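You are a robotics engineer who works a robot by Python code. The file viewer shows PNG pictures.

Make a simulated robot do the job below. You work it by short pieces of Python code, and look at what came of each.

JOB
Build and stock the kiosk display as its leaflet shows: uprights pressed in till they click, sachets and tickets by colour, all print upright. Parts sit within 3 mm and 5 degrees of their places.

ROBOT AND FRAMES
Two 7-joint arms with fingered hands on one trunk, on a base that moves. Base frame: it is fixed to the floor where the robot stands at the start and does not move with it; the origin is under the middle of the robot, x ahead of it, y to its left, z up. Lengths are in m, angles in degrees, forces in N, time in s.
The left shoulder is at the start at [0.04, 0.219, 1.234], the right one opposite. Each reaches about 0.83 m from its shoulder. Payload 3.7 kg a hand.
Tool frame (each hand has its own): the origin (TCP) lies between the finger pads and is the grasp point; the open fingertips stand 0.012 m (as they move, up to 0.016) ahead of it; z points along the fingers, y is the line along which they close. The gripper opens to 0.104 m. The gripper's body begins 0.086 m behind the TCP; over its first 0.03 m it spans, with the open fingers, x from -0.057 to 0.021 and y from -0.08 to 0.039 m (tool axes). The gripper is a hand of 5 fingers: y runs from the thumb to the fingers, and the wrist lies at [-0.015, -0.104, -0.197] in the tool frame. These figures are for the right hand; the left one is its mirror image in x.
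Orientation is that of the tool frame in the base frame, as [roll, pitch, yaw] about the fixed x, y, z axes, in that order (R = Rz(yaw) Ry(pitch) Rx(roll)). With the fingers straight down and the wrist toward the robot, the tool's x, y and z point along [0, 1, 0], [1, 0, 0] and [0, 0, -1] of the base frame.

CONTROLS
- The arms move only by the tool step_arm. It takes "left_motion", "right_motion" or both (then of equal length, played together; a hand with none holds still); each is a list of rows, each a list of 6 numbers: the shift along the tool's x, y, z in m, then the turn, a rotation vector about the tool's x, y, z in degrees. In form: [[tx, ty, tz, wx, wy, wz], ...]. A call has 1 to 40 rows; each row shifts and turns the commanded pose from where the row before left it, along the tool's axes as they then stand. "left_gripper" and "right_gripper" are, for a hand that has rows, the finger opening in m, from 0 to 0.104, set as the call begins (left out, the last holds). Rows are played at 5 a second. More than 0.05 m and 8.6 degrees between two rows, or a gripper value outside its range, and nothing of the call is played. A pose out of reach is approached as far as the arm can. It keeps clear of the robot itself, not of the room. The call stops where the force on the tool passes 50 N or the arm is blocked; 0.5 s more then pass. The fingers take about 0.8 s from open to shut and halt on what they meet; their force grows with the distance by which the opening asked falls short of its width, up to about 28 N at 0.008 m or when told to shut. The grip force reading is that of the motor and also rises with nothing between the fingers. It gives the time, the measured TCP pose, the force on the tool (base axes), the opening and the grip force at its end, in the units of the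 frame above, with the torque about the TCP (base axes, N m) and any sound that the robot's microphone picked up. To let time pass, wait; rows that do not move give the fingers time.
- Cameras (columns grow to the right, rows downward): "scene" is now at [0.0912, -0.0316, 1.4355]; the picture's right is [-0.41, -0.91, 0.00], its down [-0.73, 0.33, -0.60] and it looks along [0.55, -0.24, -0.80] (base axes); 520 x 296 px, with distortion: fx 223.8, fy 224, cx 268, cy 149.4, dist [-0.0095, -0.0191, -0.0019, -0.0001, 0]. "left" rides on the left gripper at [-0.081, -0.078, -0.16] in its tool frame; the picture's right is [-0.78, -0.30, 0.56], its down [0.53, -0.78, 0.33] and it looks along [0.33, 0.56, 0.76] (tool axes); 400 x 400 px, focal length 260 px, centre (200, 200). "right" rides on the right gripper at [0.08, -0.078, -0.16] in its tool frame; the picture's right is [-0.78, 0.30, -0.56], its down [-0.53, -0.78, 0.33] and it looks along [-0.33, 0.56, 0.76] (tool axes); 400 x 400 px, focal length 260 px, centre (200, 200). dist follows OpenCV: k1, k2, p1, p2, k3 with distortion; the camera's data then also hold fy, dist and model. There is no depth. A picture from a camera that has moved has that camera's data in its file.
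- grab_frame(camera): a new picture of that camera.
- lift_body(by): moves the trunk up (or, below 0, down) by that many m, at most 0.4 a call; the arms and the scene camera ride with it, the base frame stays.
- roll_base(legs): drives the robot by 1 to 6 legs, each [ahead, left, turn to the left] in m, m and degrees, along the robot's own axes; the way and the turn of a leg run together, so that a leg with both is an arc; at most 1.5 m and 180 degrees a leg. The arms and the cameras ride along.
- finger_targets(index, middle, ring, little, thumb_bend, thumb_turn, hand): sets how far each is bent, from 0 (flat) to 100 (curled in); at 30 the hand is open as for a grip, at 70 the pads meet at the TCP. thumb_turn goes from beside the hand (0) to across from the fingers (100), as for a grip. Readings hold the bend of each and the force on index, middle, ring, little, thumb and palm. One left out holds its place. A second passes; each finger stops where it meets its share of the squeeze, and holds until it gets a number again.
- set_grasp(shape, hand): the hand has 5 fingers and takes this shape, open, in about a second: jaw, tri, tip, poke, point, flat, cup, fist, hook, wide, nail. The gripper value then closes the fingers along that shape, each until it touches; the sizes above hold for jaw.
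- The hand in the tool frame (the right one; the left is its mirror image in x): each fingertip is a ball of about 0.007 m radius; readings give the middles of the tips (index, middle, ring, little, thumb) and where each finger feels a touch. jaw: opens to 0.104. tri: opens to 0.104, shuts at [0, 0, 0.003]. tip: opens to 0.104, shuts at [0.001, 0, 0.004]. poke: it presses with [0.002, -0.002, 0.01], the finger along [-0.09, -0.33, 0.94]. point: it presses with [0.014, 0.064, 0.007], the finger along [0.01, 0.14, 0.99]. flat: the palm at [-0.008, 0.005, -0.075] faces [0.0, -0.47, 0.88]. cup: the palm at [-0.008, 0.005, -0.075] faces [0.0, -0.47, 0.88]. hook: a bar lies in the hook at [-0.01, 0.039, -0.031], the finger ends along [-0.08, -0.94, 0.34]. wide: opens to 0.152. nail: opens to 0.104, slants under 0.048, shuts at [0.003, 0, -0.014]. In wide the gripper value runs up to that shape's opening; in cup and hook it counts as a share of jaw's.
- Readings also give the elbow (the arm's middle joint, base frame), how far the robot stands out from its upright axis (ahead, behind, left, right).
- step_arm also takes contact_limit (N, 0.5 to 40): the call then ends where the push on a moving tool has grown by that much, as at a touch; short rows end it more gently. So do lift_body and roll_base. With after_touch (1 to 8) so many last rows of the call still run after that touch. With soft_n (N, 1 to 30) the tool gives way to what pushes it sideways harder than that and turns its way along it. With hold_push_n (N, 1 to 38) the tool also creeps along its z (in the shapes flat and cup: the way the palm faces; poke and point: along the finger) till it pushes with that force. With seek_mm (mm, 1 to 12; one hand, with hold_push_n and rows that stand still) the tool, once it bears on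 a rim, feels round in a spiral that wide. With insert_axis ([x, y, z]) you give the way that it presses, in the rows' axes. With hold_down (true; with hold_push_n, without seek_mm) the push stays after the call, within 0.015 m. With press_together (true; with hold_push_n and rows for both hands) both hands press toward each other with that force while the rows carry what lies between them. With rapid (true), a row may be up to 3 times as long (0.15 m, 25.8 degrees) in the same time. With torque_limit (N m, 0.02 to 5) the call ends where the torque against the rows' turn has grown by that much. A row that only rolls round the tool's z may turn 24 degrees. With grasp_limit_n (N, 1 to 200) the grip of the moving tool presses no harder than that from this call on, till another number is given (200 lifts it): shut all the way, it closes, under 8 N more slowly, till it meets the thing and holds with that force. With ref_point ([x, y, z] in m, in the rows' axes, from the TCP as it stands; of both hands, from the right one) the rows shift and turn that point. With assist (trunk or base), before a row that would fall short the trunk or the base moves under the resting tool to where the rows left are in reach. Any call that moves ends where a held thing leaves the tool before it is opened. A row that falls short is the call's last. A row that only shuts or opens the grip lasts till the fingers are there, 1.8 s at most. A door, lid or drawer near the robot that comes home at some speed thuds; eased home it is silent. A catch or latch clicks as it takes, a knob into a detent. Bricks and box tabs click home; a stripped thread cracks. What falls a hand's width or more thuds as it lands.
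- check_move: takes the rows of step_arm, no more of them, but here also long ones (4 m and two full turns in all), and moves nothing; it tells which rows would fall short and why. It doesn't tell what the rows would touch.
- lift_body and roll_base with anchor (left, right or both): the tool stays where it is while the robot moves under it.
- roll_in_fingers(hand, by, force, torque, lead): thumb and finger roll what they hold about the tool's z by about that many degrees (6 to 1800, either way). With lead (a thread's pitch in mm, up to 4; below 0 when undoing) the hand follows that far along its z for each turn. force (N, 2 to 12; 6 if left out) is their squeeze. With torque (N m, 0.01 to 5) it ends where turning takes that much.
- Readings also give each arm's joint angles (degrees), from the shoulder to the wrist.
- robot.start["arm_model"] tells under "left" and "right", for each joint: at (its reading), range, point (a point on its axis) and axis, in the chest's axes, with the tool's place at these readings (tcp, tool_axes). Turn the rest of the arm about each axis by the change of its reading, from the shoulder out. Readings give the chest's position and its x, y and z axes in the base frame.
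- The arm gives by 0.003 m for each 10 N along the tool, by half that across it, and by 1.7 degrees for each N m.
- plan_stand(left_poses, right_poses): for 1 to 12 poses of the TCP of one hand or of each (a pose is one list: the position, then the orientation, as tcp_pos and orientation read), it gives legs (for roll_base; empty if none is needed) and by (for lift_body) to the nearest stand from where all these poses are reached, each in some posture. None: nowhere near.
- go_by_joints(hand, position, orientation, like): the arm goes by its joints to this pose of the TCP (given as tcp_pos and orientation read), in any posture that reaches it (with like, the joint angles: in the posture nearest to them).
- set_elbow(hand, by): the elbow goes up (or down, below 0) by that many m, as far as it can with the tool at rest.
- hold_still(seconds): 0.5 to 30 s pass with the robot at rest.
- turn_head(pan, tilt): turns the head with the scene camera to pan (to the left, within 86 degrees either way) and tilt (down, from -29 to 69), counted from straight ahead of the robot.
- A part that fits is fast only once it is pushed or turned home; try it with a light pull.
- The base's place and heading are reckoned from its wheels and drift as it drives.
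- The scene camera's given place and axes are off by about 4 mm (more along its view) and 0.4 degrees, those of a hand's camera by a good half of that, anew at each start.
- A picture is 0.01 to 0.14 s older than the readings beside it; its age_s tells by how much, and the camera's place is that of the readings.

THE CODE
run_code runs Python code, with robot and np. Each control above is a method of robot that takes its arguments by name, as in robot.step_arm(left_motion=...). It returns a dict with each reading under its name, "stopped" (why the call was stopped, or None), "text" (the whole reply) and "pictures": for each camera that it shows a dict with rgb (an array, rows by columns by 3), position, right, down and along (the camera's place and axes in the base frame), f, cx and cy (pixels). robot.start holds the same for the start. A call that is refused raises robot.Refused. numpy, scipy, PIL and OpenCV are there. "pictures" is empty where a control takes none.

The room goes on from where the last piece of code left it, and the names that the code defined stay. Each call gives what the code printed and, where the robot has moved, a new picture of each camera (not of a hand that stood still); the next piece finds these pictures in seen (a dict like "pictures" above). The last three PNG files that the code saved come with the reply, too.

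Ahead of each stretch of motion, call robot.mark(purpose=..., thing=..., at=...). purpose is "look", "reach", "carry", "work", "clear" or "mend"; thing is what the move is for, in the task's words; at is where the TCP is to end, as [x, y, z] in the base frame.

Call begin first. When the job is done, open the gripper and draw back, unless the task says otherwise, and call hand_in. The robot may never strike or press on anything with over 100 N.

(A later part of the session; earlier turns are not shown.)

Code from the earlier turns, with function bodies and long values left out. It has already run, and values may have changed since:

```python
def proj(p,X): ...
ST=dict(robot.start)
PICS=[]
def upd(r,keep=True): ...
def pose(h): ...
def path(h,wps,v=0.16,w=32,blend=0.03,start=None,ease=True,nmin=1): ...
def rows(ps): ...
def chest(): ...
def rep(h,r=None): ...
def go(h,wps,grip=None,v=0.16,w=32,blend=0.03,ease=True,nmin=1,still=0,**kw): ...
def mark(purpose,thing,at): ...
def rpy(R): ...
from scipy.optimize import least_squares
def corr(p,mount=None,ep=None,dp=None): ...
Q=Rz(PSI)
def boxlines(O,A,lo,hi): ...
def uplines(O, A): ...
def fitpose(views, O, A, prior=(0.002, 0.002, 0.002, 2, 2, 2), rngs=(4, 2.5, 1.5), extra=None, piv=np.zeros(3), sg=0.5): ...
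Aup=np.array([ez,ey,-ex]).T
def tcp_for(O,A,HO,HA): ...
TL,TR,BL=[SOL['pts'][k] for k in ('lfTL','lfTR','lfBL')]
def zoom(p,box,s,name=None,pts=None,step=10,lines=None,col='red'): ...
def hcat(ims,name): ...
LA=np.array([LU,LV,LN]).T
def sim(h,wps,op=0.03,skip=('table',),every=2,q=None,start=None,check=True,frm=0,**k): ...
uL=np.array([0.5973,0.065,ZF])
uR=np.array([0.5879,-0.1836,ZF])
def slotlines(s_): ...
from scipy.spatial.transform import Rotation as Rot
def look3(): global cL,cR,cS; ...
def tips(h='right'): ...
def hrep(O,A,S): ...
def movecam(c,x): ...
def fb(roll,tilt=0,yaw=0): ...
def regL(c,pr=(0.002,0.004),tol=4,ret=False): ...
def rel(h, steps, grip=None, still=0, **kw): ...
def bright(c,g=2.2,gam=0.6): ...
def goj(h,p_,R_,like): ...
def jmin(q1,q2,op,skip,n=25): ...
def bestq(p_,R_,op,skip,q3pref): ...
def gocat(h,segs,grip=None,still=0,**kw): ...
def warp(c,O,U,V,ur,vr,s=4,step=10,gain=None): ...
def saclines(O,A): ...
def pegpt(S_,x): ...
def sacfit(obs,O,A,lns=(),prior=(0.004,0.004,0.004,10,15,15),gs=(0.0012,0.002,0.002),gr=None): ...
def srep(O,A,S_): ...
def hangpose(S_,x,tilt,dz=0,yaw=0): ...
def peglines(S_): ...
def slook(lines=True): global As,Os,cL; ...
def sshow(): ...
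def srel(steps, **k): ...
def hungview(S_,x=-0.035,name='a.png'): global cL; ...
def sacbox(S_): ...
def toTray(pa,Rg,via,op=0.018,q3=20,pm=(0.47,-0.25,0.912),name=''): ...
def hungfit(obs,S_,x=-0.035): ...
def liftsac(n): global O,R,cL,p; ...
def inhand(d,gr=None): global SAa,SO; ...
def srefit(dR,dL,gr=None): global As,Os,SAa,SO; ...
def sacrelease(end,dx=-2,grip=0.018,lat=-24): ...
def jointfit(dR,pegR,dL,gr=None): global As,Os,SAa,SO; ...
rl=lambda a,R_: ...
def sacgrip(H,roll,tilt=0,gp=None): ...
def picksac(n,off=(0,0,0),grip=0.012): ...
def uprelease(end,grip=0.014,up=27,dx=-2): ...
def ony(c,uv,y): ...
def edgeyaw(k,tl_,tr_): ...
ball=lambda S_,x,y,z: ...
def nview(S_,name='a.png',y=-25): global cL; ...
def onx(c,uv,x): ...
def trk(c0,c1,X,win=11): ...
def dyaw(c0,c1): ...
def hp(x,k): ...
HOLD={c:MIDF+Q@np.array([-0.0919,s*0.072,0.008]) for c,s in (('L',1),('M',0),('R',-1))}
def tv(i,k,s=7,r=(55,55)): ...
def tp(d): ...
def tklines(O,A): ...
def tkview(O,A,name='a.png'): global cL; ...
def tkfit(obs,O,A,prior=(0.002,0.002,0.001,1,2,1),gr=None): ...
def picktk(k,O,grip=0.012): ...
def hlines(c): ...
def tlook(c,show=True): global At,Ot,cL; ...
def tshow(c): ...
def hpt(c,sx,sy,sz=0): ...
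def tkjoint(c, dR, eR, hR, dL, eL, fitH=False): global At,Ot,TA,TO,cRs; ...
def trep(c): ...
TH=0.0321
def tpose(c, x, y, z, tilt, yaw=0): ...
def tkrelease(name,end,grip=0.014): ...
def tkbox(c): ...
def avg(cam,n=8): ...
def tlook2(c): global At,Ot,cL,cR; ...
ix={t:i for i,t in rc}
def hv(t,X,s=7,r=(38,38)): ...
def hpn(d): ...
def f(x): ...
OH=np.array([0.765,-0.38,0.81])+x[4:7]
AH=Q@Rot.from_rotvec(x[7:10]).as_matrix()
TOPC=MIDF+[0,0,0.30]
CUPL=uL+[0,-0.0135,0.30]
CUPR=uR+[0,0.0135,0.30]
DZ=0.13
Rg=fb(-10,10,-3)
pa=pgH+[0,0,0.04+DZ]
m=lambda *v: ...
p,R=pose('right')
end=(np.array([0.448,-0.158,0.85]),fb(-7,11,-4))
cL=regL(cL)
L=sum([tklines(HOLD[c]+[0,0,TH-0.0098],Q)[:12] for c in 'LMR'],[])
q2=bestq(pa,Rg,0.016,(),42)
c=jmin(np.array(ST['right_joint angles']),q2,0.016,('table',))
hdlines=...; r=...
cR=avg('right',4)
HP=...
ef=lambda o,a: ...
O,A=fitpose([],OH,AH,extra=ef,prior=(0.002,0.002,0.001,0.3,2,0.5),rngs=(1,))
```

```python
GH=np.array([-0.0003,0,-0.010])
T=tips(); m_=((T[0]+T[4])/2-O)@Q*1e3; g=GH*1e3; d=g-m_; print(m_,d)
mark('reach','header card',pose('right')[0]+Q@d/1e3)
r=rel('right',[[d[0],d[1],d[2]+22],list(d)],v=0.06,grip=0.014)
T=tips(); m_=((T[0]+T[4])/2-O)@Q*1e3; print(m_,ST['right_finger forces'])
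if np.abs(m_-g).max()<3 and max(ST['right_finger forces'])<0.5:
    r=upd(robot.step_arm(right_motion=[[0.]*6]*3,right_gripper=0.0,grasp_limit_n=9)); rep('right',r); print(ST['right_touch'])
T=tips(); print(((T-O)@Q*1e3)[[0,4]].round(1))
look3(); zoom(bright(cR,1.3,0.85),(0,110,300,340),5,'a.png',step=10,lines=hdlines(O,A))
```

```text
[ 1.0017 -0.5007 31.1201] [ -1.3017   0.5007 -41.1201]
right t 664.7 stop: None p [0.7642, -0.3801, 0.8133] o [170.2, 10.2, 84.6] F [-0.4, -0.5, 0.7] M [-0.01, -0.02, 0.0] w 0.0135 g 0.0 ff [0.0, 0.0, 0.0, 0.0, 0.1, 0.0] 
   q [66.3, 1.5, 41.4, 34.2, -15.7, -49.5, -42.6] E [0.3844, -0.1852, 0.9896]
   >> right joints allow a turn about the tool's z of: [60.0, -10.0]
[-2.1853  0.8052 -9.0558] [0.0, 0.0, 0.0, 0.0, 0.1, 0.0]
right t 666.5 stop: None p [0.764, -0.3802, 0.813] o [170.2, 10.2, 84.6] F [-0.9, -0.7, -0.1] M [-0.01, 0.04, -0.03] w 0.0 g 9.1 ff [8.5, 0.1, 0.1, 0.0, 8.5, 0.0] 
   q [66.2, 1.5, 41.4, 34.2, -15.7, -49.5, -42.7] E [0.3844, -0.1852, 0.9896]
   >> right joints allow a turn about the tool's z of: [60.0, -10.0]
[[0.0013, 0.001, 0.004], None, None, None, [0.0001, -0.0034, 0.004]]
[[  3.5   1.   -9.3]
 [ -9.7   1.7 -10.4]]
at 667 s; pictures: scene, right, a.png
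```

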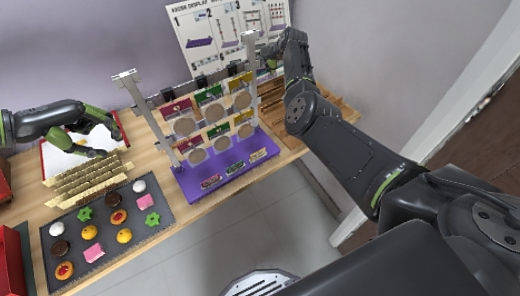

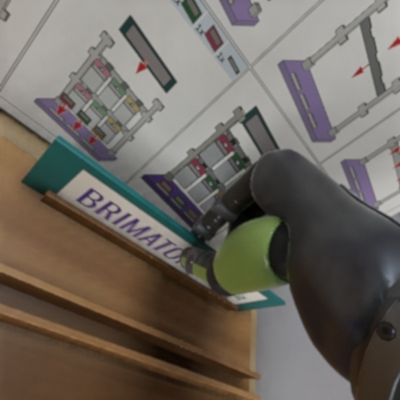

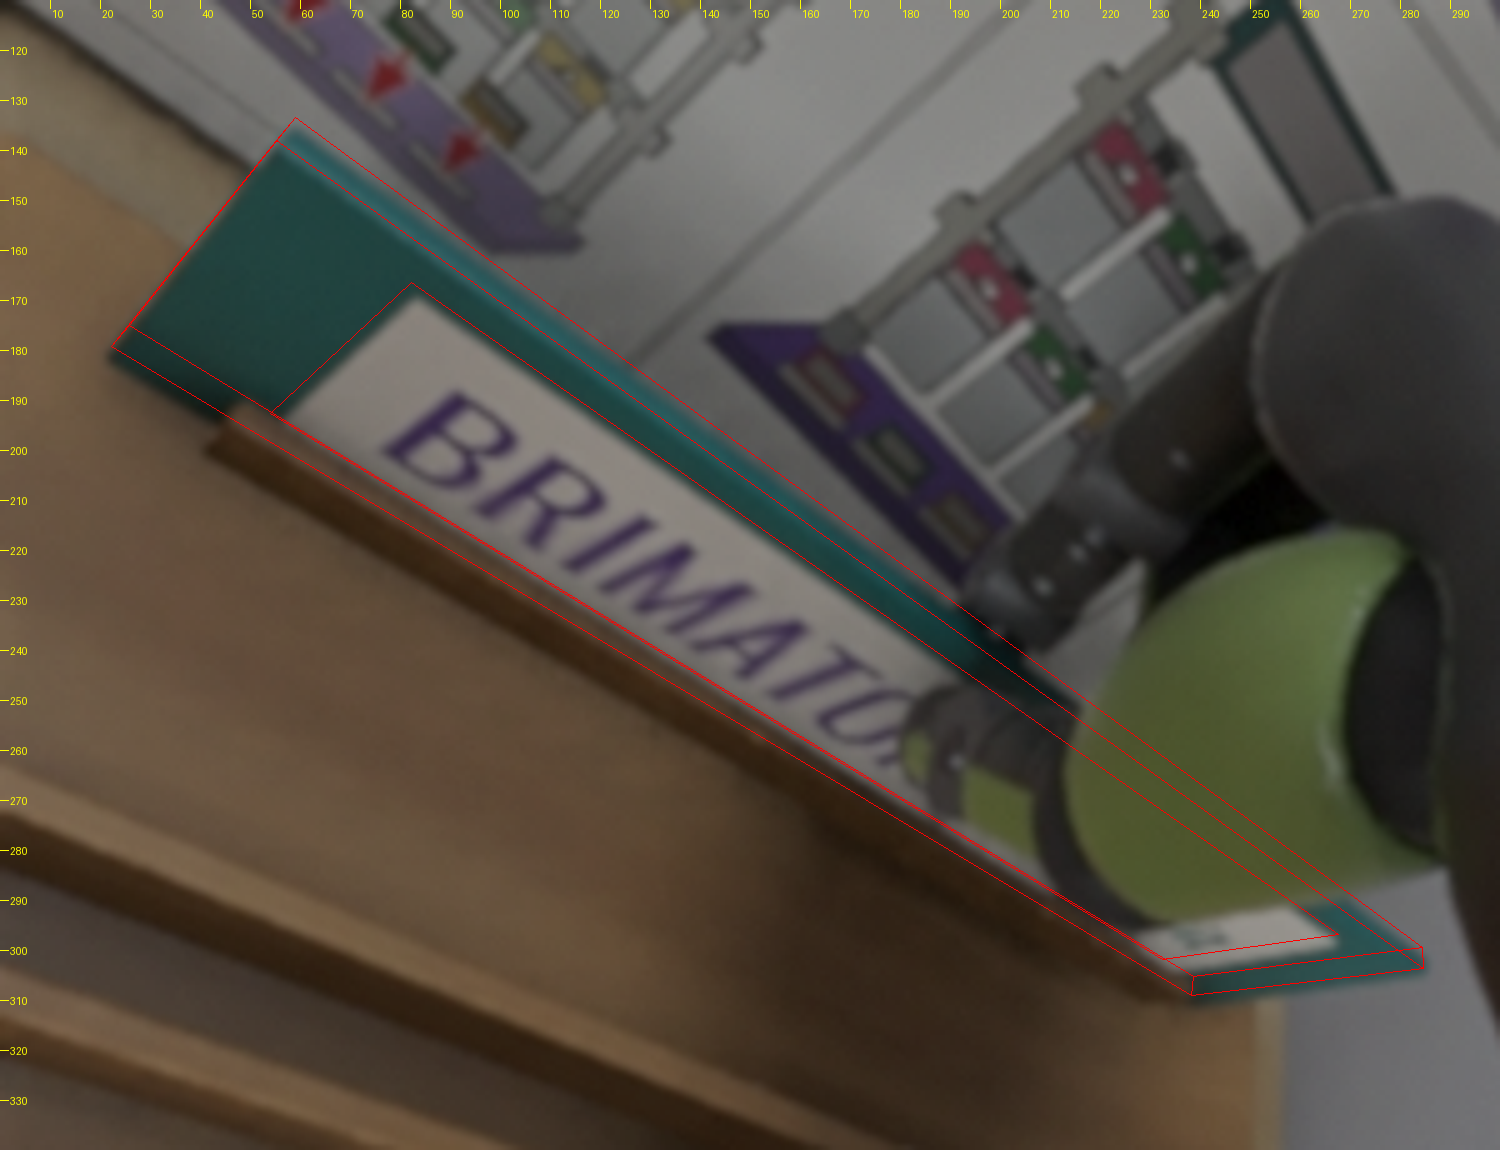

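```python
p,R=pose('right'); O=O+Q@np.array([-0.0015,0,0]); HO_=R.T@(O-p); HA_=R.T@A
mark('carry','header card',p+[0,0,DZ])
r=upd(robot.lift_body(by=DZ)); rep('right',r); rep('left'); print(chest()[0])
cR=avg('right',3); cL=avg('left',3); p,R=pose('right'); Oh=p+R@HO_; Ah=R@HA_
zoom(bright(cR,1.3,0.85),(0,110,300,340),5,'a.png',step=10,lines=hdlines(Oh,Ah))
zoom(cL,(150,0,330,240),5,'b.png',step=10,lines=uplines(uL,Aup)+uplines(uR,Aup))
```

```text
right t 668.6 stop: None p [0.7662, -0.3796, 0.9417] o [170.3, 10.1, 84.7] F [0.5, 0.2, 0.3] M [0.0, -0.02, -0.01] w 0.0 g 8.7 ff [9.3, 0.1, 0.1, 0.0, 9.2, 0.0] 
   q [65.8, 1.5, 40.9, 34.8, -15.2, -49.8, -42.6] E [0.3826, -0.1866, 1.1203]
left t 668.6 stop: None p [0.6032, 0.1555, 1.0857] o [163.3, 15.2, 17.4] F [0.2, 0.3, 1.7] M [0.01, 0.0, 0.01] w 0.0241 g 0.0 ff [0.1, 0.0, 0.0, 0.1, 0.1, 0.0] 
   q [104.6, 60.9, -108.3, 104.7, 134.3, -37.7, -30.8] E [0.4272, 0.5517, 1.2716]
[0.1165 0.123  1.2345]
frame sd 6.71
frame sd 2.42
at 669 s; pictures: scene, right, left, a.png, b.png
```

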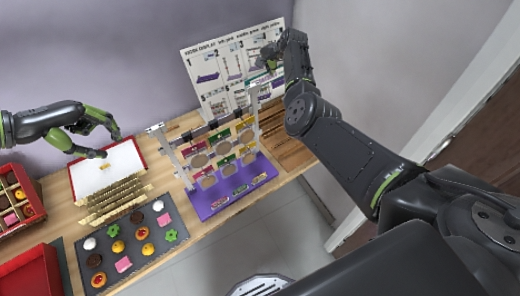

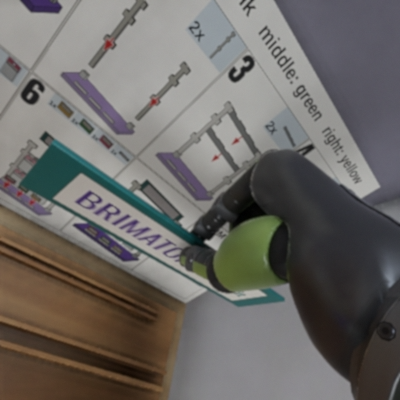

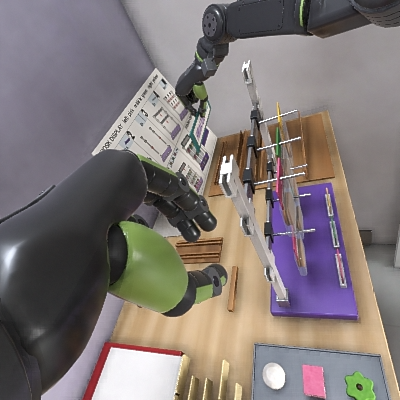

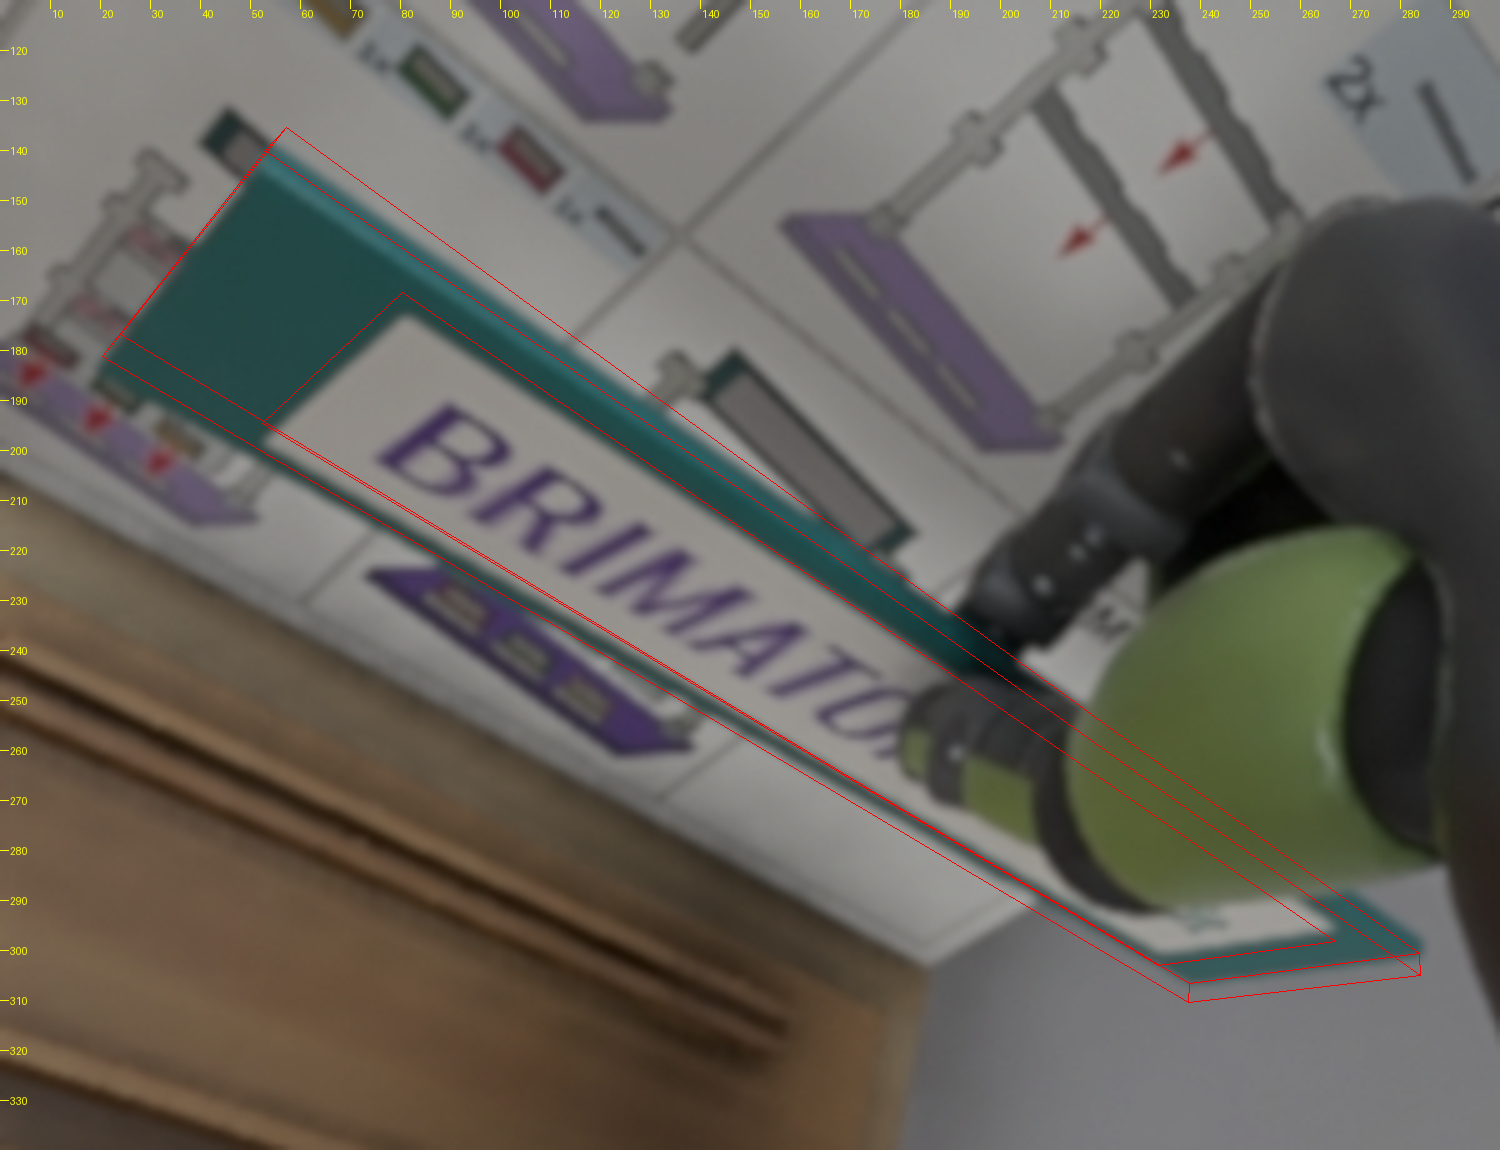

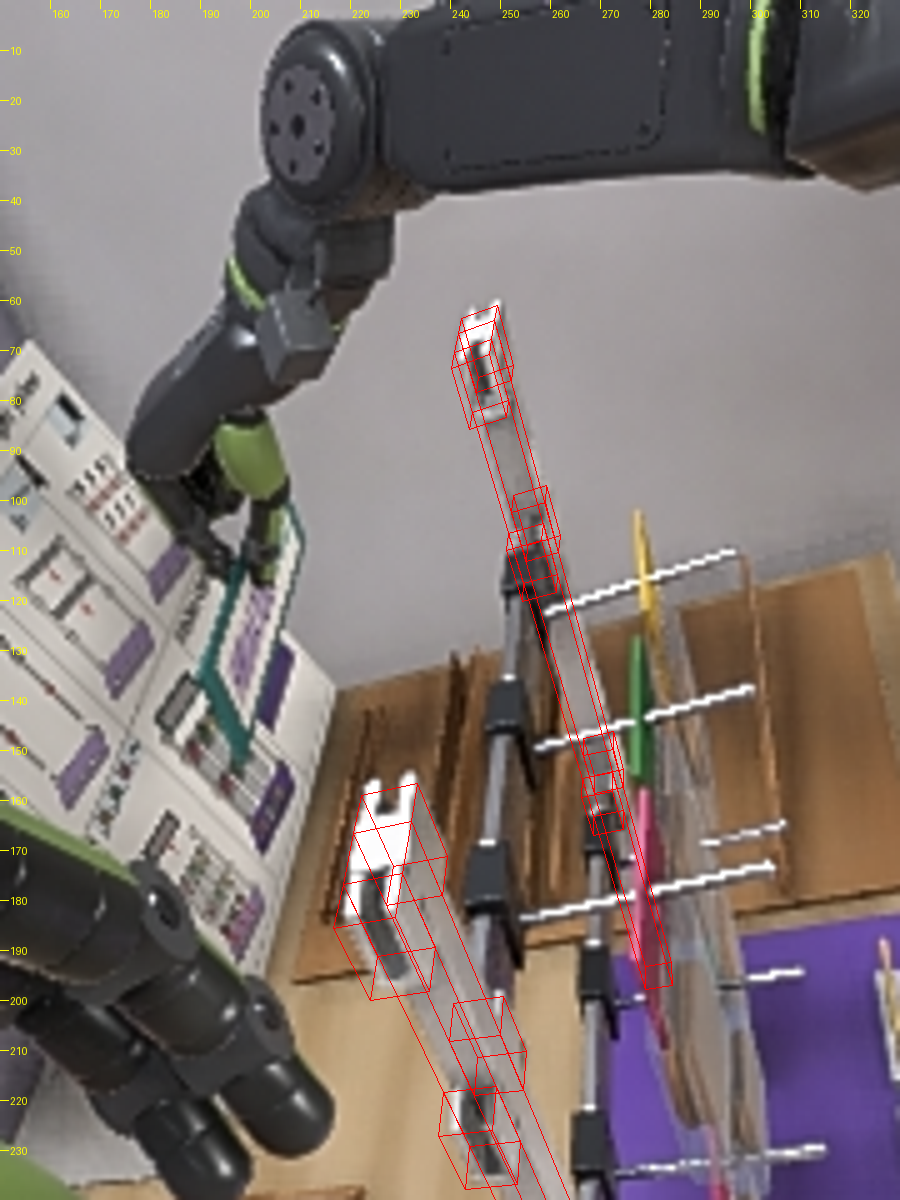

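```python
def hfit(obs,O,A,prior=(0.002,0.002,0.002,2,4,3)):
    ef=lambda o,a: np.concatenate([(proj(c_,o+a@np.array(HP[n]))-uv)/0.5 for c_,d in obs for n,uv in d.items()])
    o,a=fitpose([],O,A,extra=ef,prior=prior,rngs=(1,)); print(ef(o,a).round(1),'rpy',Rot.from_matrix(Q.T@a).as_euler('xyz',degrees=True).round(1)); return o,a
Oh,Ah=hfit([(cR,{'fTL':(51,143.5),'lTL':(80.3,172),'fBL':(18.3,184.3),'fTR':(285,300.7),'fBR':(235.5,307.3),'lTR':(267.5,296.5)})],Oh,Ah)
p,R=pose('right'); HO_=R.T@(Oh-p); HA_=R.T@Ah
pe,Re=tcp_for(TOPC+[0,0,0.054+0.014],Q,HO_,HA_); print(pe,rpy(Re))
W=[(np.array([0.74,-0.36,1.08]),R),(np.array([0.68,-0.28,1.15]),Re),(np.array([0.61,-0.10,1.15]),Re),(pe,Re)]
sim('right',W,op=0.004,every=2,v=0.14,blend=0.04)
print(robot.check_move(right_motion=rows(path('right',W,v=0.14,blend=0.04)))['text'])
```

```text
fit mm [-0.4 -0.4  1. ] deg [ 0.41 -0.35  1.7 ] sd [0.6 0.2 0.6] [0.3  0.51 0.2 ] rms 1.51 n 18
[ 1.   0.6 -0.8 -0.6 -0.4 -0.1 -1.4  2.6  5.2 -0.1  0.1 -1.6] rpy [ 0.5 -1.3  2. ]
[ 0.592  -0.0578  1.1419] [171.53526769231593, 10.701956356185047, 82.94414290476907]
21 rows: every row is in reach
   [ 0.766 -0.38   0.942] [ 67   2  41  32 -15 -48 -42] e0.000 E [ 0.39 -0.19  1.12] (0.053, 'upR:27')
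   [ 0.762 -0.377  0.962] [ 66   0  41  39 -16 -53 -42] e0.000 E [ 0.39 -0.18  1.12] (0.054, 'upR:27')
   [ 0.753 -0.369  1.014] [ 67  -3  40  50 -17 -63 -42] e0.000 E [ 0.39 -0.16  1.13] (0.068, 'upR:27')
   [ 0.741 -0.359  1.065] [ 69  -5  38  57 -19 -72 -42] e0.000 E [ 0.4  -0.15  1.14] (0.089, 'upR:26')
   [ 0.72  -0.333  1.104] [ 69 -10  36  69 -22 -81 -41] e0.000 E [ 0.4  -0.12  1.14] (0.103, 'upR:26')
   [ 0.693 -0.297  1.134] [ 68 -15  33  80 -26 -89 -40] e0.000 E [ 0.4  -0.09  1.13] (0.115, 'pegR1:32')
   [ 0.67  -0.253  1.15 ] [ 66 -21  29  89 -30 -95 -39] e0.000 E [ 0.4  -0.06  1.13] (0.098, 'upR:12')
   [ 0.65  -0.202  1.15 ] [  59  -22   17   97  -28 -101  -32] e0.000 E [ 0.39 -0.05  1.1 ] (0.073, 'upR:12')
   [ 0.63  -0.151  1.15 ] [  54  -22    6  104  -27 -107  -24] e0.000 E [ 0.37 -0.04  1.08] (0.064, 'upR:12')
   [ 0.61  -0.101  1.149] [  50  -22   -5  108  -27 -112  -16] e0.000 E [ 0.36 -0.03  1.06] (0.083, 'upR:12')
   [ 0.594 -0.063  1.143] [  47  -22  -13  111  -28 -114  -10] e0.010 E [ 0.35 -0.03  1.05] (0.105, 'upR:12')
   [ 0.592 -0.058  1.142] [  47  -22  -14  112  -28 -114   -9] e0.012 E [ 0.35 -0.03  1.05] (0.105, 'barU:12')
every row is in reach
right fingertips at the last pose, as now bent (base frame): [[0.596, -0.059, 1.139], [0.578, -0.056, 1.201], [0.574, -0.07, 1.211], [0.571, -0.081, 1.216], [0.582, -0.059, 1.138]]
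at 669 s; pictures: scene
```

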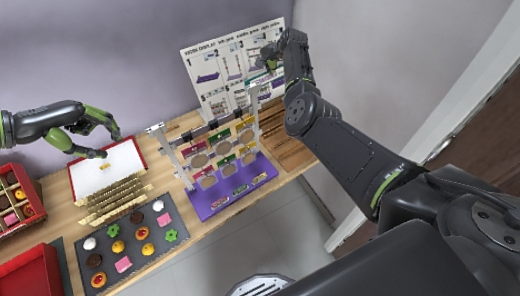

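```python
cLref=cL
mark('carry','header card',pe)
r=go('right',W,v=0.14,blend=0.04)
def cuplines():
    L=[]
    for O_,sg in ((uL,-1),(uR,1)):
        L+=boxlines(O_,Aup,(0.28,sg*0.0075,-0.0055),(0.30,sg*0.0195,0.0055))[:12]
    return L+slotlines(0.30)
def hlook(n=3,lines=True):
    global cR,cL,Oh,Ah
    cR=avg('right',n); cL=avg('left',n); p,R=pose('right'); Oh=p+R@HO_; Ah=R@HA_; hshow(); hrep()
def hrep():
    print('BL',((Oh+Ah@np.array([0,.1155,-.054])-TOPC)@Q*1e3).round(1),'BR',((Oh+Ah@np.array([0,-.1155,-.054])-TOPC)@Q*1e3).round(1),'rpy',Rot.from_matrix(Q.T@Ah).as_euler('xyz',degrees=True).round(2))
def hshow():
    L=hdlines(Oh,Ah)+cuplines()
    for nm,L_ in (('a.png',L),('b.png',None)):
        ims=[]
        for c_,X,rr,s in ((bright(cR,1.3,0.85),CUPL+[0,0,0.015],(36,52),8),(bright(cR,1.3,0.85),CUPR+[0,0,0.015],(40,40),8),(cL,CUPL+[0,0,0.015],(22,42),10),(cL,CUPR+[0,0,0.012],(14,28),14)):
            u=proj(c_,X).round().astype(int); u=np.clip(u,rr,400-np.array(rr)); ims.append(zoom(c_,(u[0]-rr[0],u[1]-rr[1],u[0]+rr[0],u[1]+rr[1]),s,step=10 if s<10 else 5,lines=L_))
        hcat(ims,nm)
hlook()
```

```text
right t 673.4 stop: None p [0.5899, -0.0576, 1.1412] o [171.2, 10.7, 83.3] F [-0.3, -0.2, -0.8] M [0.0, -0.02, 0.0] w 0.0 g 8.6 ff [9.0, 0.1, 0.0, 0.0, 9.0, 0.0] 
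   q [70.6, 16.8, -49.6, 112.6, 29.7, -115.4, 45.9] E [0.3716, -0.2402, 1.1429]
   >> right joints allow a turn about the tool's z of: [130.0, -210.0]
frame sd 0.79
frame sd 4.57
BL [ -2.7 115.6  13.2] BR [  -1.  -115.3   13.3] rpy [-0.03 -0.33  0.42]
at 673 s; pictures: scene, right
```

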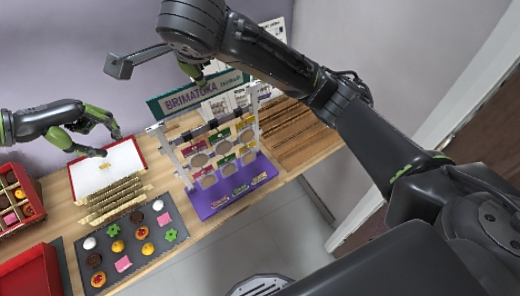

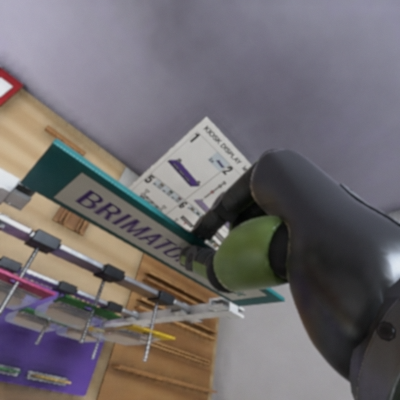

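```python
def hshow():
    L=hdlines(Oh,Ah)+cuplines()
    for nm,L_ in (('a.png',L),('b.png',None)):
        ims=[]
        for c_,X,rr,s in ((bright(cR,1.3,0.85),CUPL+[0,0,0.012],(32,50),8),(bright(cR,1.3,0.85),CUPR+[0,0,0.005],(27,30),10),(cL,CUPL+[0,0,0.012],(18,38),10),(cL,CUPR+[0,0,0.008],(12,26),15)):
            u=proj(c_,X).round().astype(int); u=np.clip(u,rr,400-np.array(rr)); ims.append(zoom(c_,(u[0]-rr[0],u[1]-rr[1],u[0]+rr[0],u[1]+rr[1]),s,step=10 if s<10 else 5,lines=L_))
        hcat(ims,nm)
hshow()
```

```text
at 673 s; pictures: a.png, b.png
```

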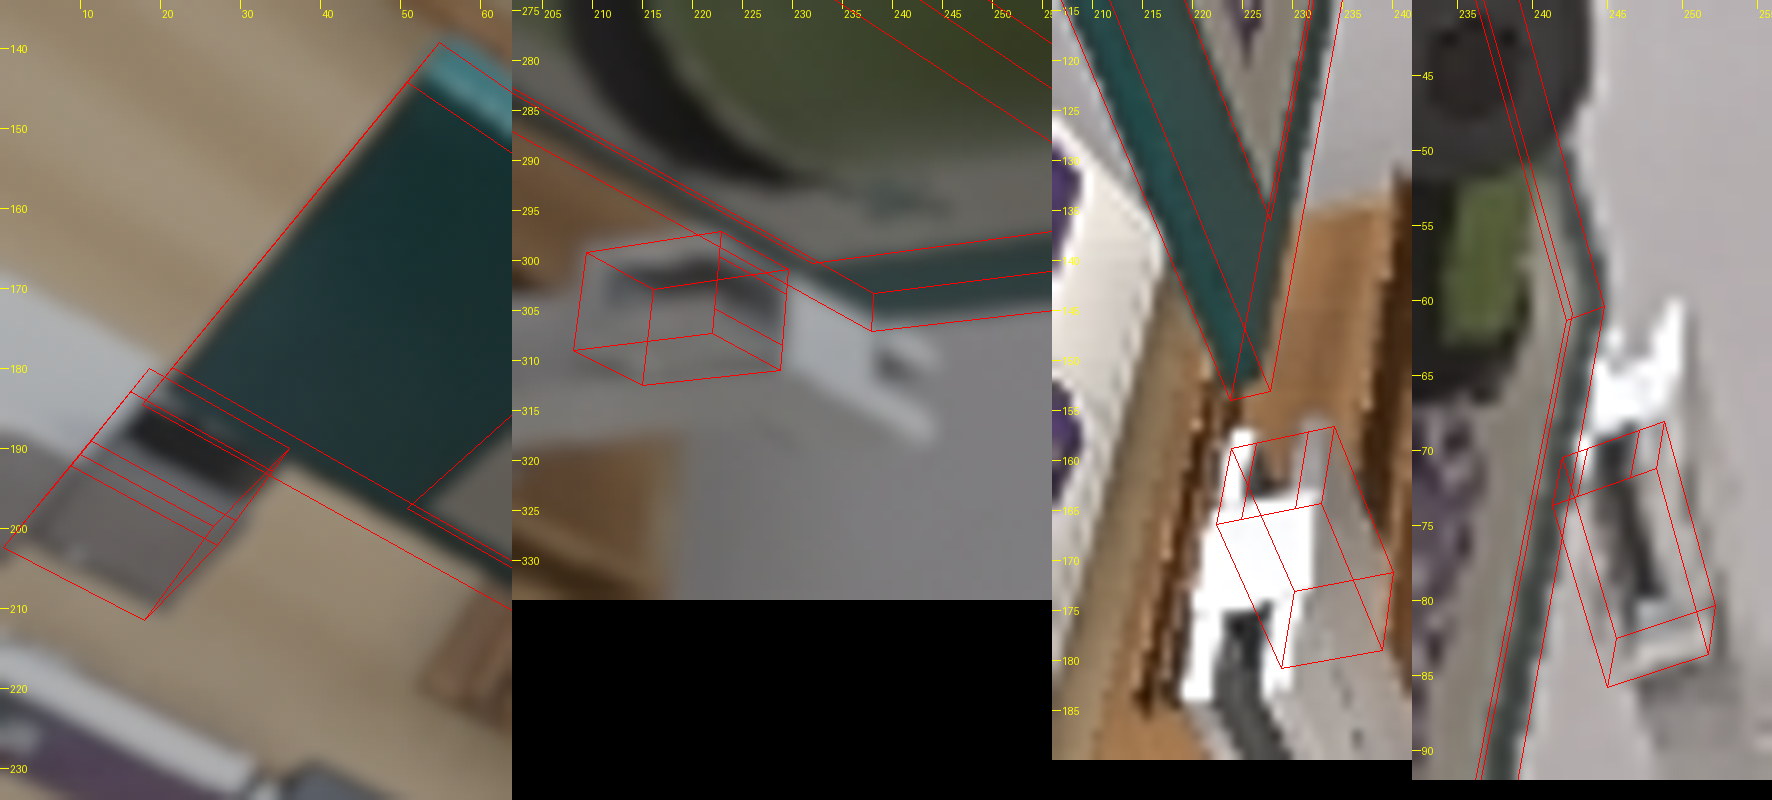

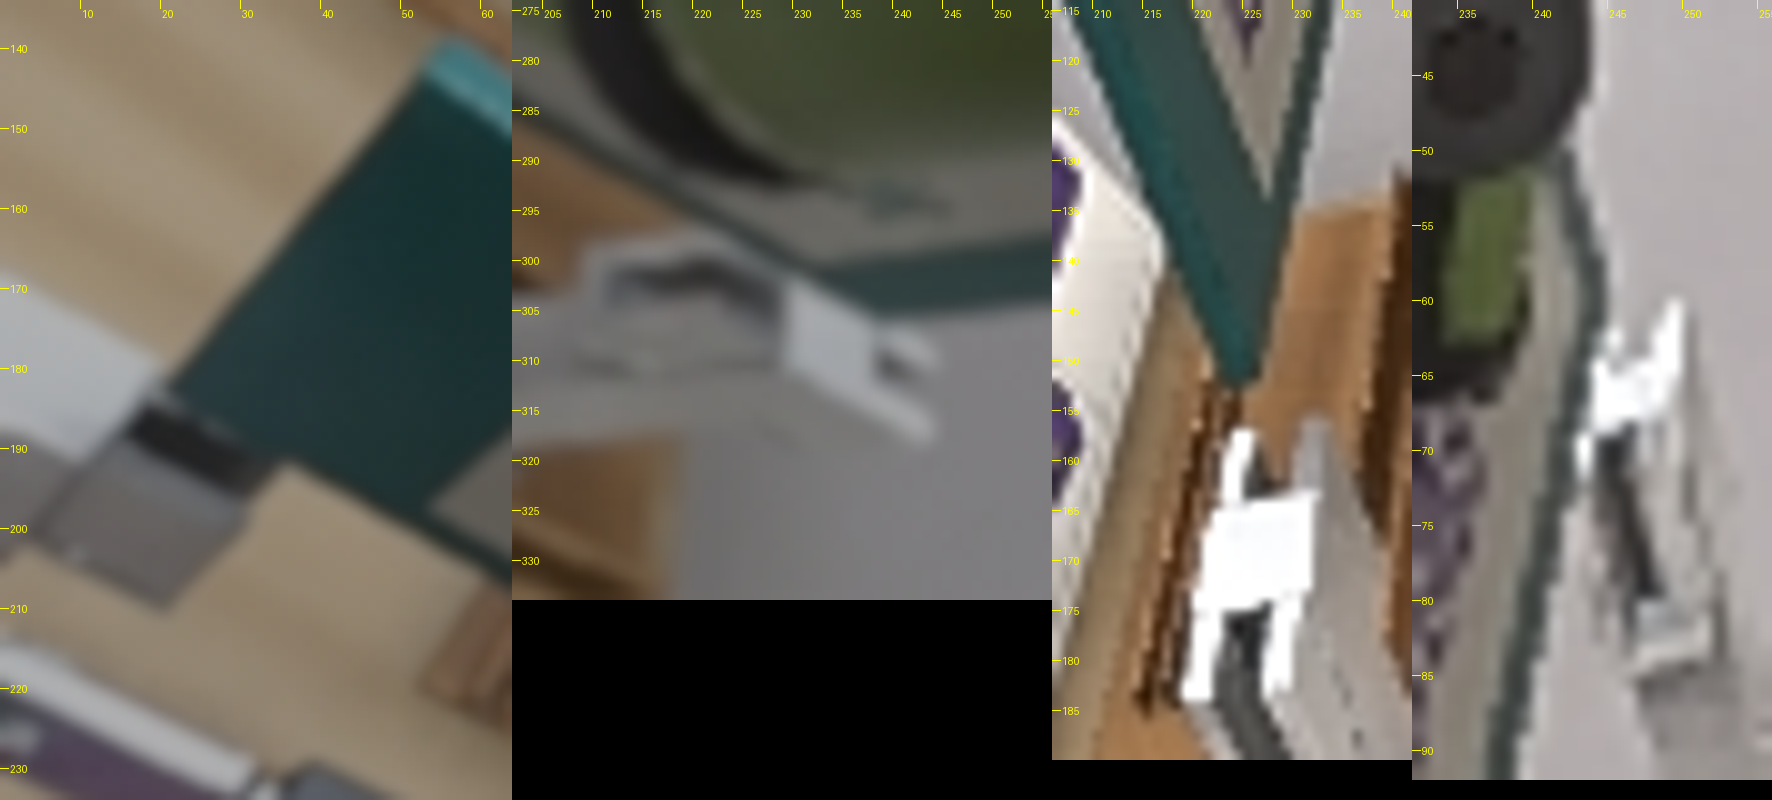

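```python
CUP={'L':uL+[0,0,0.30],'R':uR+[0,0,0.30]}
def cpt(k,d=None):  # side, x mm, y mm (positive = inward), z mm
    s_,x_,y_,z_=k; return CUP[s_]+(0 if d is None else d[s_])+Q@np.array([x_,y_*(-1 if s_=='L' else 1),z_])/1e3
HT,HH=0.0036,0.054
def hpt2(n,HT,HH):
    v=np.array(HP[n]); v[0]=np.sign(v[0])*HT/2
    if n[1]=='B': v[2]-=HH-0.054
    return v
def hjoint(hR,hL,kR,kL,first=False):
    global Oh,Ah,HO_,HA_,HT,HH,CUP
    def f(x):
        o=Oh+x[:3]; a=Rot.from_rotvec(x[3:6]).as_matrix()@Ah; c1=movecam(cR,x[6:12]); c2=movecam(cL,x[12:18]); d={'L':x[18:21],'R':x[21:24]}
        r=[(proj(c_,o+a@hpt2(n,HT+x[24],HH+x[25]))-uv)/0.45 for c_,dd in ((c1,hR),(c2,hL)) for n,uv in dd.items()]
        r+=[(proj(c_,cpt(k,d))-uv)/0.5 for c_,dd in ((c1,kR),(c2,kL)) for k,uv in dd.items()]
        s=1 if first else 0.05
        r+=[x[:3]/0.004,x[3:6]/0.05,x[6:9]/0.0012,x[9:12]/0.004,x[12:15]/0.0012,x[15:18]/0.004,x[18:24]/(np.array([.0012,.0012,.0003]*2)*s),x[24:26]/(0.0008*s)]
        return np.concatenate(r)
    so=least_squares(f,np.zeros(26),loss='soft_l1',x_scale=0.001); x=so.x; print(so.fun[:-26].round(1)); print('camR',(x[6:9]@Q*1e3).round(1),'camL',(x[12:15]@Q*1e3).round(1),'cups',(x[18:21]@Q*1e3).round(1),(x[21:24]@Q*1e3).round(1),'T,H',(x[24:]*1e3).round(1))
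    Oh=Oh+x[:3]; Ah=Rot.from_rotvec(x[3:6]).as_matrix()@Ah; p,R=pose('right'); HO_=R.T@(Oh-p); HA_=R.T@Ah
    if first: CUP={'L':CUP['L']+x[18:21],'R':CUP['R']+x[21:24]}; HT+=x[24]; HH+=x[25]
    hrep()
def hrep():
    a=(Oh+Ah@np.array([0,.1155,-HH])-cpt(('L',0,7.5,0)))@Q*1e3; b=(Oh+Ah@np.array([0,-.1155,-HH])-cpt(('R',0,7.5,0)))@Q*1e3
    print('left corner rel slot end',a.round(1),' right corner',b.round(1),'rpy',Rot.from_matrix(Q.T@Ah).as_euler('xyz',degrees=True).round(2)); return a,b
hjoint({'fBL':(20.5,183.3),'fTL':(52.3,142.5),'bTL':(55.7,138),'lBL':(53,197.7),'fBR':(235.7,306.2),'fTR':(285,300.7)},{'bBL':(223.3,153),'fBL':(226.5,152.3),'fBR':(244.9,60.5)},
 {('L',2.6,7.5,0):(18,183.5),('L',-2.6,7.5,0):(14.3,188.3),('L',-5.5,7.5,0):(11,191.7),('L',-5.5,19.5,-20):(20,210.5),('L',-2.6,19.5,0):(30.5,197),('R',-5.5,7.5,0):(228.7,311),('R',5.5,7.5,0):(229.5,301),('R',-5.5,-19.5,0):(244.5,319),('R',5.5,-19.5,0):(245,309.3)},
 {('L',5.5,7.5,0):(222.5,164.7),('L',-5.5,7.5,0):(232.7,163),('L',4.05,19.5,0):(225.3,157),('L',-4.05,19.5,0):(232.5,155.7),('L',5.5,-7.5,0):(220.5,175.5),('L',4.05,-19.5,0):(220.2,184),('L',-4.05,-19.5,0):(228.3,182.7),('R',0,7.5,0):(245.7,68.5),('R',-4.05,-19.5,0):(249.6,60.3),('R',4.05,-19.5,0):(245.3,62)},first=True)
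print(HT,HH,np.linalg.norm(CUP['L']-CUP['R'])-0.015)
```

```text
[-1.1 -0.5  0.7  0.3  1.   0.6 -1.  -3.8  5.6 -0.4 -0.7  0.4  0.2  0.5  1.   0.4 -0.3 -1.2  0.1 -1.5 -1.7  0.1 -0.4 -0.2 -0.1  0.8  1.8  2.5  1.6  0.2  1.6
  0.2 -1.2 -0.2 -1.3 -0.4 -0.3  1.   0.3  0.  -0.2  0.6  0.5 -0.1 -0.5 -0.4 -0.6 -0.5 -0.3 -0.8  0.7 -0.8  0.2  0.5 -0.8  0.7]
camR [-0.5 -0.7  0.9] camL [ 0.4  0.7 -0.5] cups [ 0.6 -0.1 -0. ] [-0.5  0.1  0. ] T,H [-0.   0.7]
left corner rel slot end [-1.9 -1.  12.9]  right corner [ 0.   1.5 12.7] rpy [ 0.04 -0.67  0.24]
0.003581166583003951 0.05466623622950389 0.23350591569826762
at 673 s; pictures: none, as the robot has not moved
```

```python
L=hdlines(Oh,Ah)
hcat([zoom(cL,(185,20,255,165),7,step=10,lines=L_) for L_ in (L,None)],'a.png')
zoom(bright(cR,1.6,0.8),(200,280,295,325),16,'b.png',step=5,lines=L)
zoom(bright(cR,1.6,0.8),(200,280,295,325),16,'c.png',step=5)
```

```text
at 673 s; pictures: a.png, b.png, c.png
```

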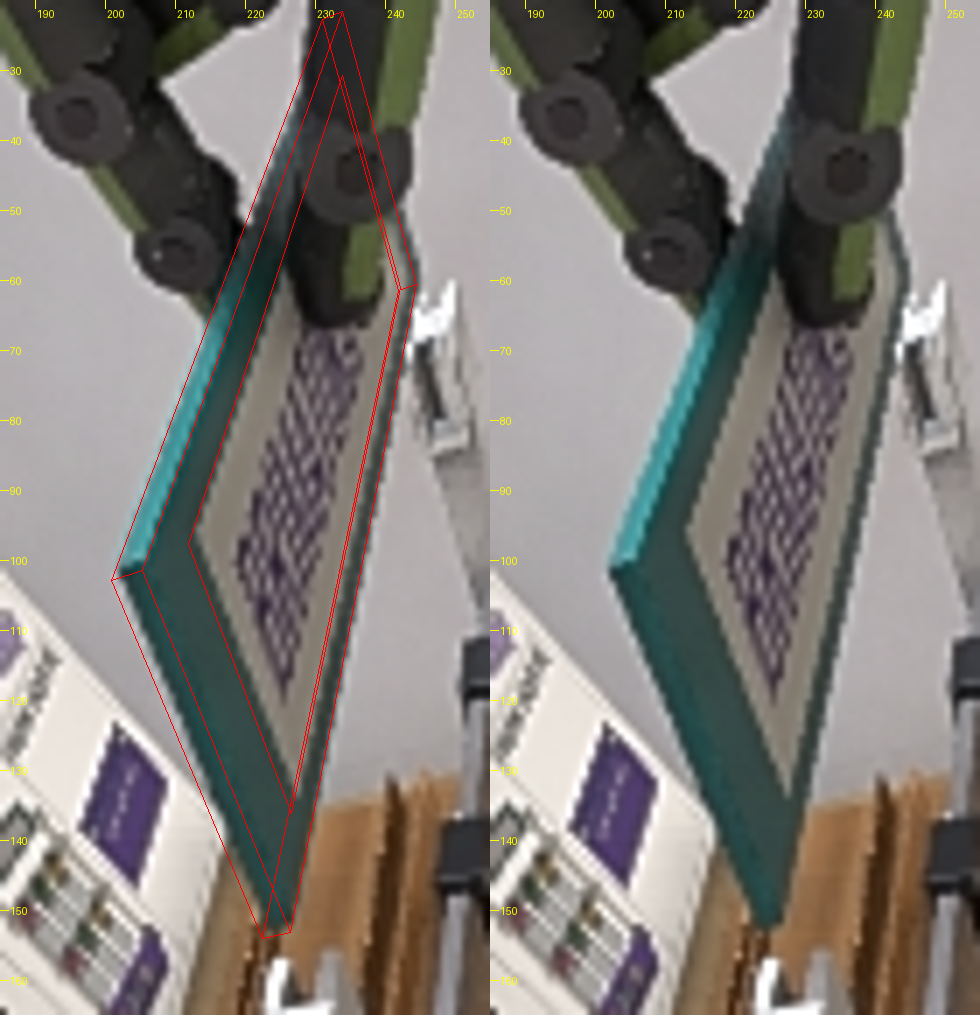

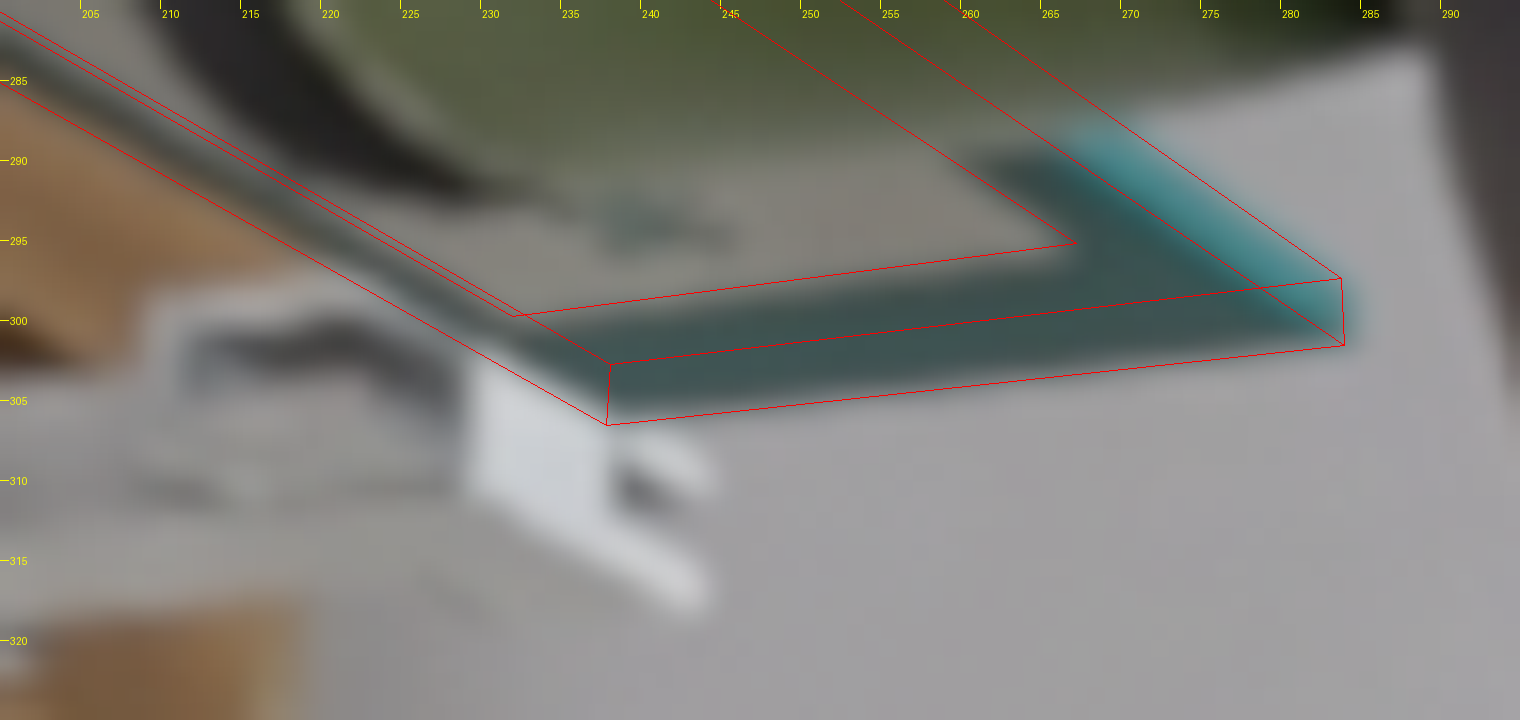

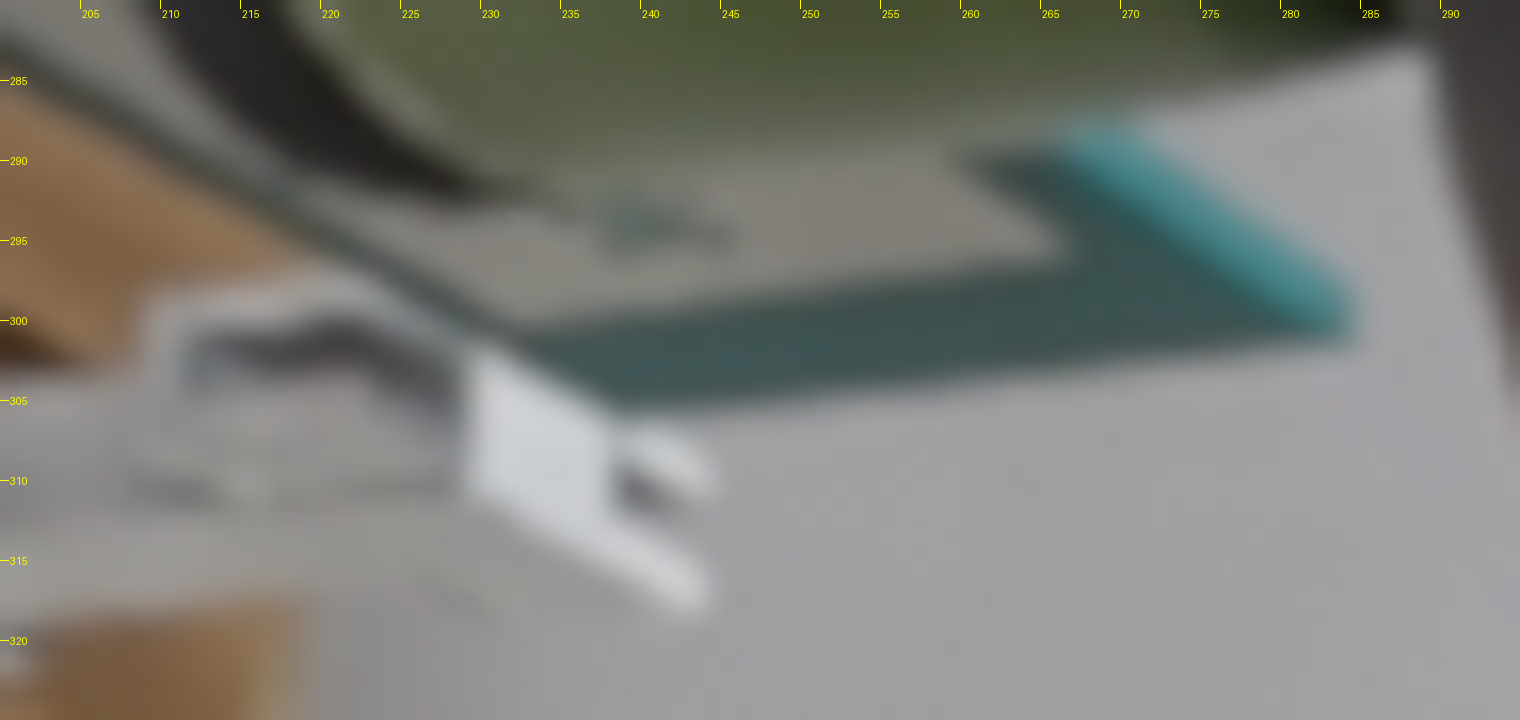

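```python
KL={('L',5.5,7.5,0):(222.5,164.7),('L',-5.5,7.5,0):(232.7,163),('L',4.05,19.5,0):(225.3,157),('L',-4.05,19.5,0):(232.5,155.7),('L',5.5,-7.5,0):(220.5,175.5),('L',4.05,-19.5,0):(220.2,184),('L',-4.05,-19.5,0):(228.3,182.7),('R',0,7.5,0):(245.7,68.5),('R',-4.05,-19.5,0):(249.6,60.3),('R',4.05,-19.5,0):(245.3,62)}
CUP={'L':uL+[0,0,0.30],'R':uR+[0,0,0.30]}; HT,HH=0.0038,0.054
hjoint({'fBL':(20.5,183.3),'fTL':(52.3,142.5),'bTL':(55.7,138),'fBR':(238.2,306.3),'fTR':(284.7,301.3),'bTR':(284.5,297.7)},{'bBL':(223.3,153),'fBL':(226.5,152.3),'fBR':(244.9,60.5),'bTL':(201.8,101.3),'fTL':(205.7,100.3)},
 {('L',2.6,7.5,0):(18,183.5),('L',-2.6,7.5,0):(14.3,188.3),('L',-5.5,7.5,0):(11,191.7),('L',-5.5,19.5,-20):(20,210.5),('L',-2.6,19.5,0):(30.5,197),('R',-5.5,7.5,0):(228.9,311),('R',5.5,7.5,0):(229.3,301),('R',-5.5,-19.5,0):(244,319),('R',5.5,-19.5,0):(244.7,308.8)},KL,first=True)
print(HT,HH,np.linalg.norm(CUP['L']-CUP['R'])-0.015)
cLk=cL
def hmove(dl,dr,dy,tilt=None):
    # wanted shifts (x,z) in mm of the left and right lower corners, and dy
    b=Oh+Ah@np.array([0,0,-HH]); pitch=Rot.from_matrix(Q.T@Ah).as_euler('xyz',degrees=True)[1]
    return [(dl[0]+dr[0])/2,dy,(dl[1]+dr[1])/2,np.degrees((dl[1]-dr[1])/231),0 if tilt is None else -tilt-pitch,np.degrees((dr[0]-dl[0])/231)],b
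a,b=hrep(); s_,piv=hmove((-a[0],2.5-a[2]),(-b[0],2.5-b[2]),-(a[1]+b[1])/2); print(np.round(s_,2))
```

```text
[-1.1 -1.6  0.3  0.1  0.5  0.5  0.2 -0.2 -0.2  0.1 -0.1 -0.1 -0.1  0.4  0.6  0.3 -0.1 -1.7  0.1  0.2  0.1 -0.2  0.2 -1.7 -1.7  0.1 -0.4 -0.3 -0.1  0.8  1.9
  2.5  0.8  0.   1.7 -0.  -0.6 -0.4 -1.1  0.4 -0.3  1.   0.4  0.  -0.1  0.6  0.6 -0.1 -0.5 -0.3 -0.6 -0.4 -0.2 -0.7  0.6 -0.7  0.1  0.6 -0.9  0.8]
camR [-0.4 -0.5  0.6] camL [ 0.4  0.5 -0.5] cups [ 0.6 -0.3 -0. ] [-0.5  0.3  0. ] T,H [-0.3  0.4]
left corner rel slot end [-1.9 -0.9 13.1]  right corner [-0.3  1.4 12.9] rpy [ 0.02 -0.85  0.16]
0.0035123234697268333 0.054363705280876265 0.23320934762208873
left corner rel slot end [-1.9 -0.9 13.1]  right corner [-0.3  1.4 12.9] rpy [ 0.02 -0.85  0.16]
[  1.06  -0.25 -10.53  -0.04   0.    -0.39]
at 673 s; pictures: none, as the robot has not moved
```

```python
s_[0]=0.7
mark('carry','header card',pose('right')[0]+Q@np.array(s_[:3])/1e3)
r=rel('right',[s_],piv=piv,v=0.015,w=3,contact_limit=2.5)
hlook()
```

```text
right t 675.9 stop: None p [0.59, -0.0571, 1.1305] o [171.2, 10.6, 82.5] F [0.2, -0.2, 0.5] M [-0.01, -0.01, -0.04] w 0.0 g 8.6 ff [9.2, 0.0, 0.1, 0.0, 9.2, 0.0] 
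   q [76.7, 22.4, -59.9, 113.0, 37.2, -109.2, 55.2] E [0.3651, -0.2661, 1.1787]
   >> right joints allow a turn about the tool's z of: [130.0, -210.0]
frame sd 4.96
frame sd 2.84
left corner rel slot end [-0.2 -0.3  2.6]  right corner [-1.8  1.9  2. ] rpy [ 0.12 -0.86 -0.65]
at 676 s; pictures: scene, right, a.png, b.png
```

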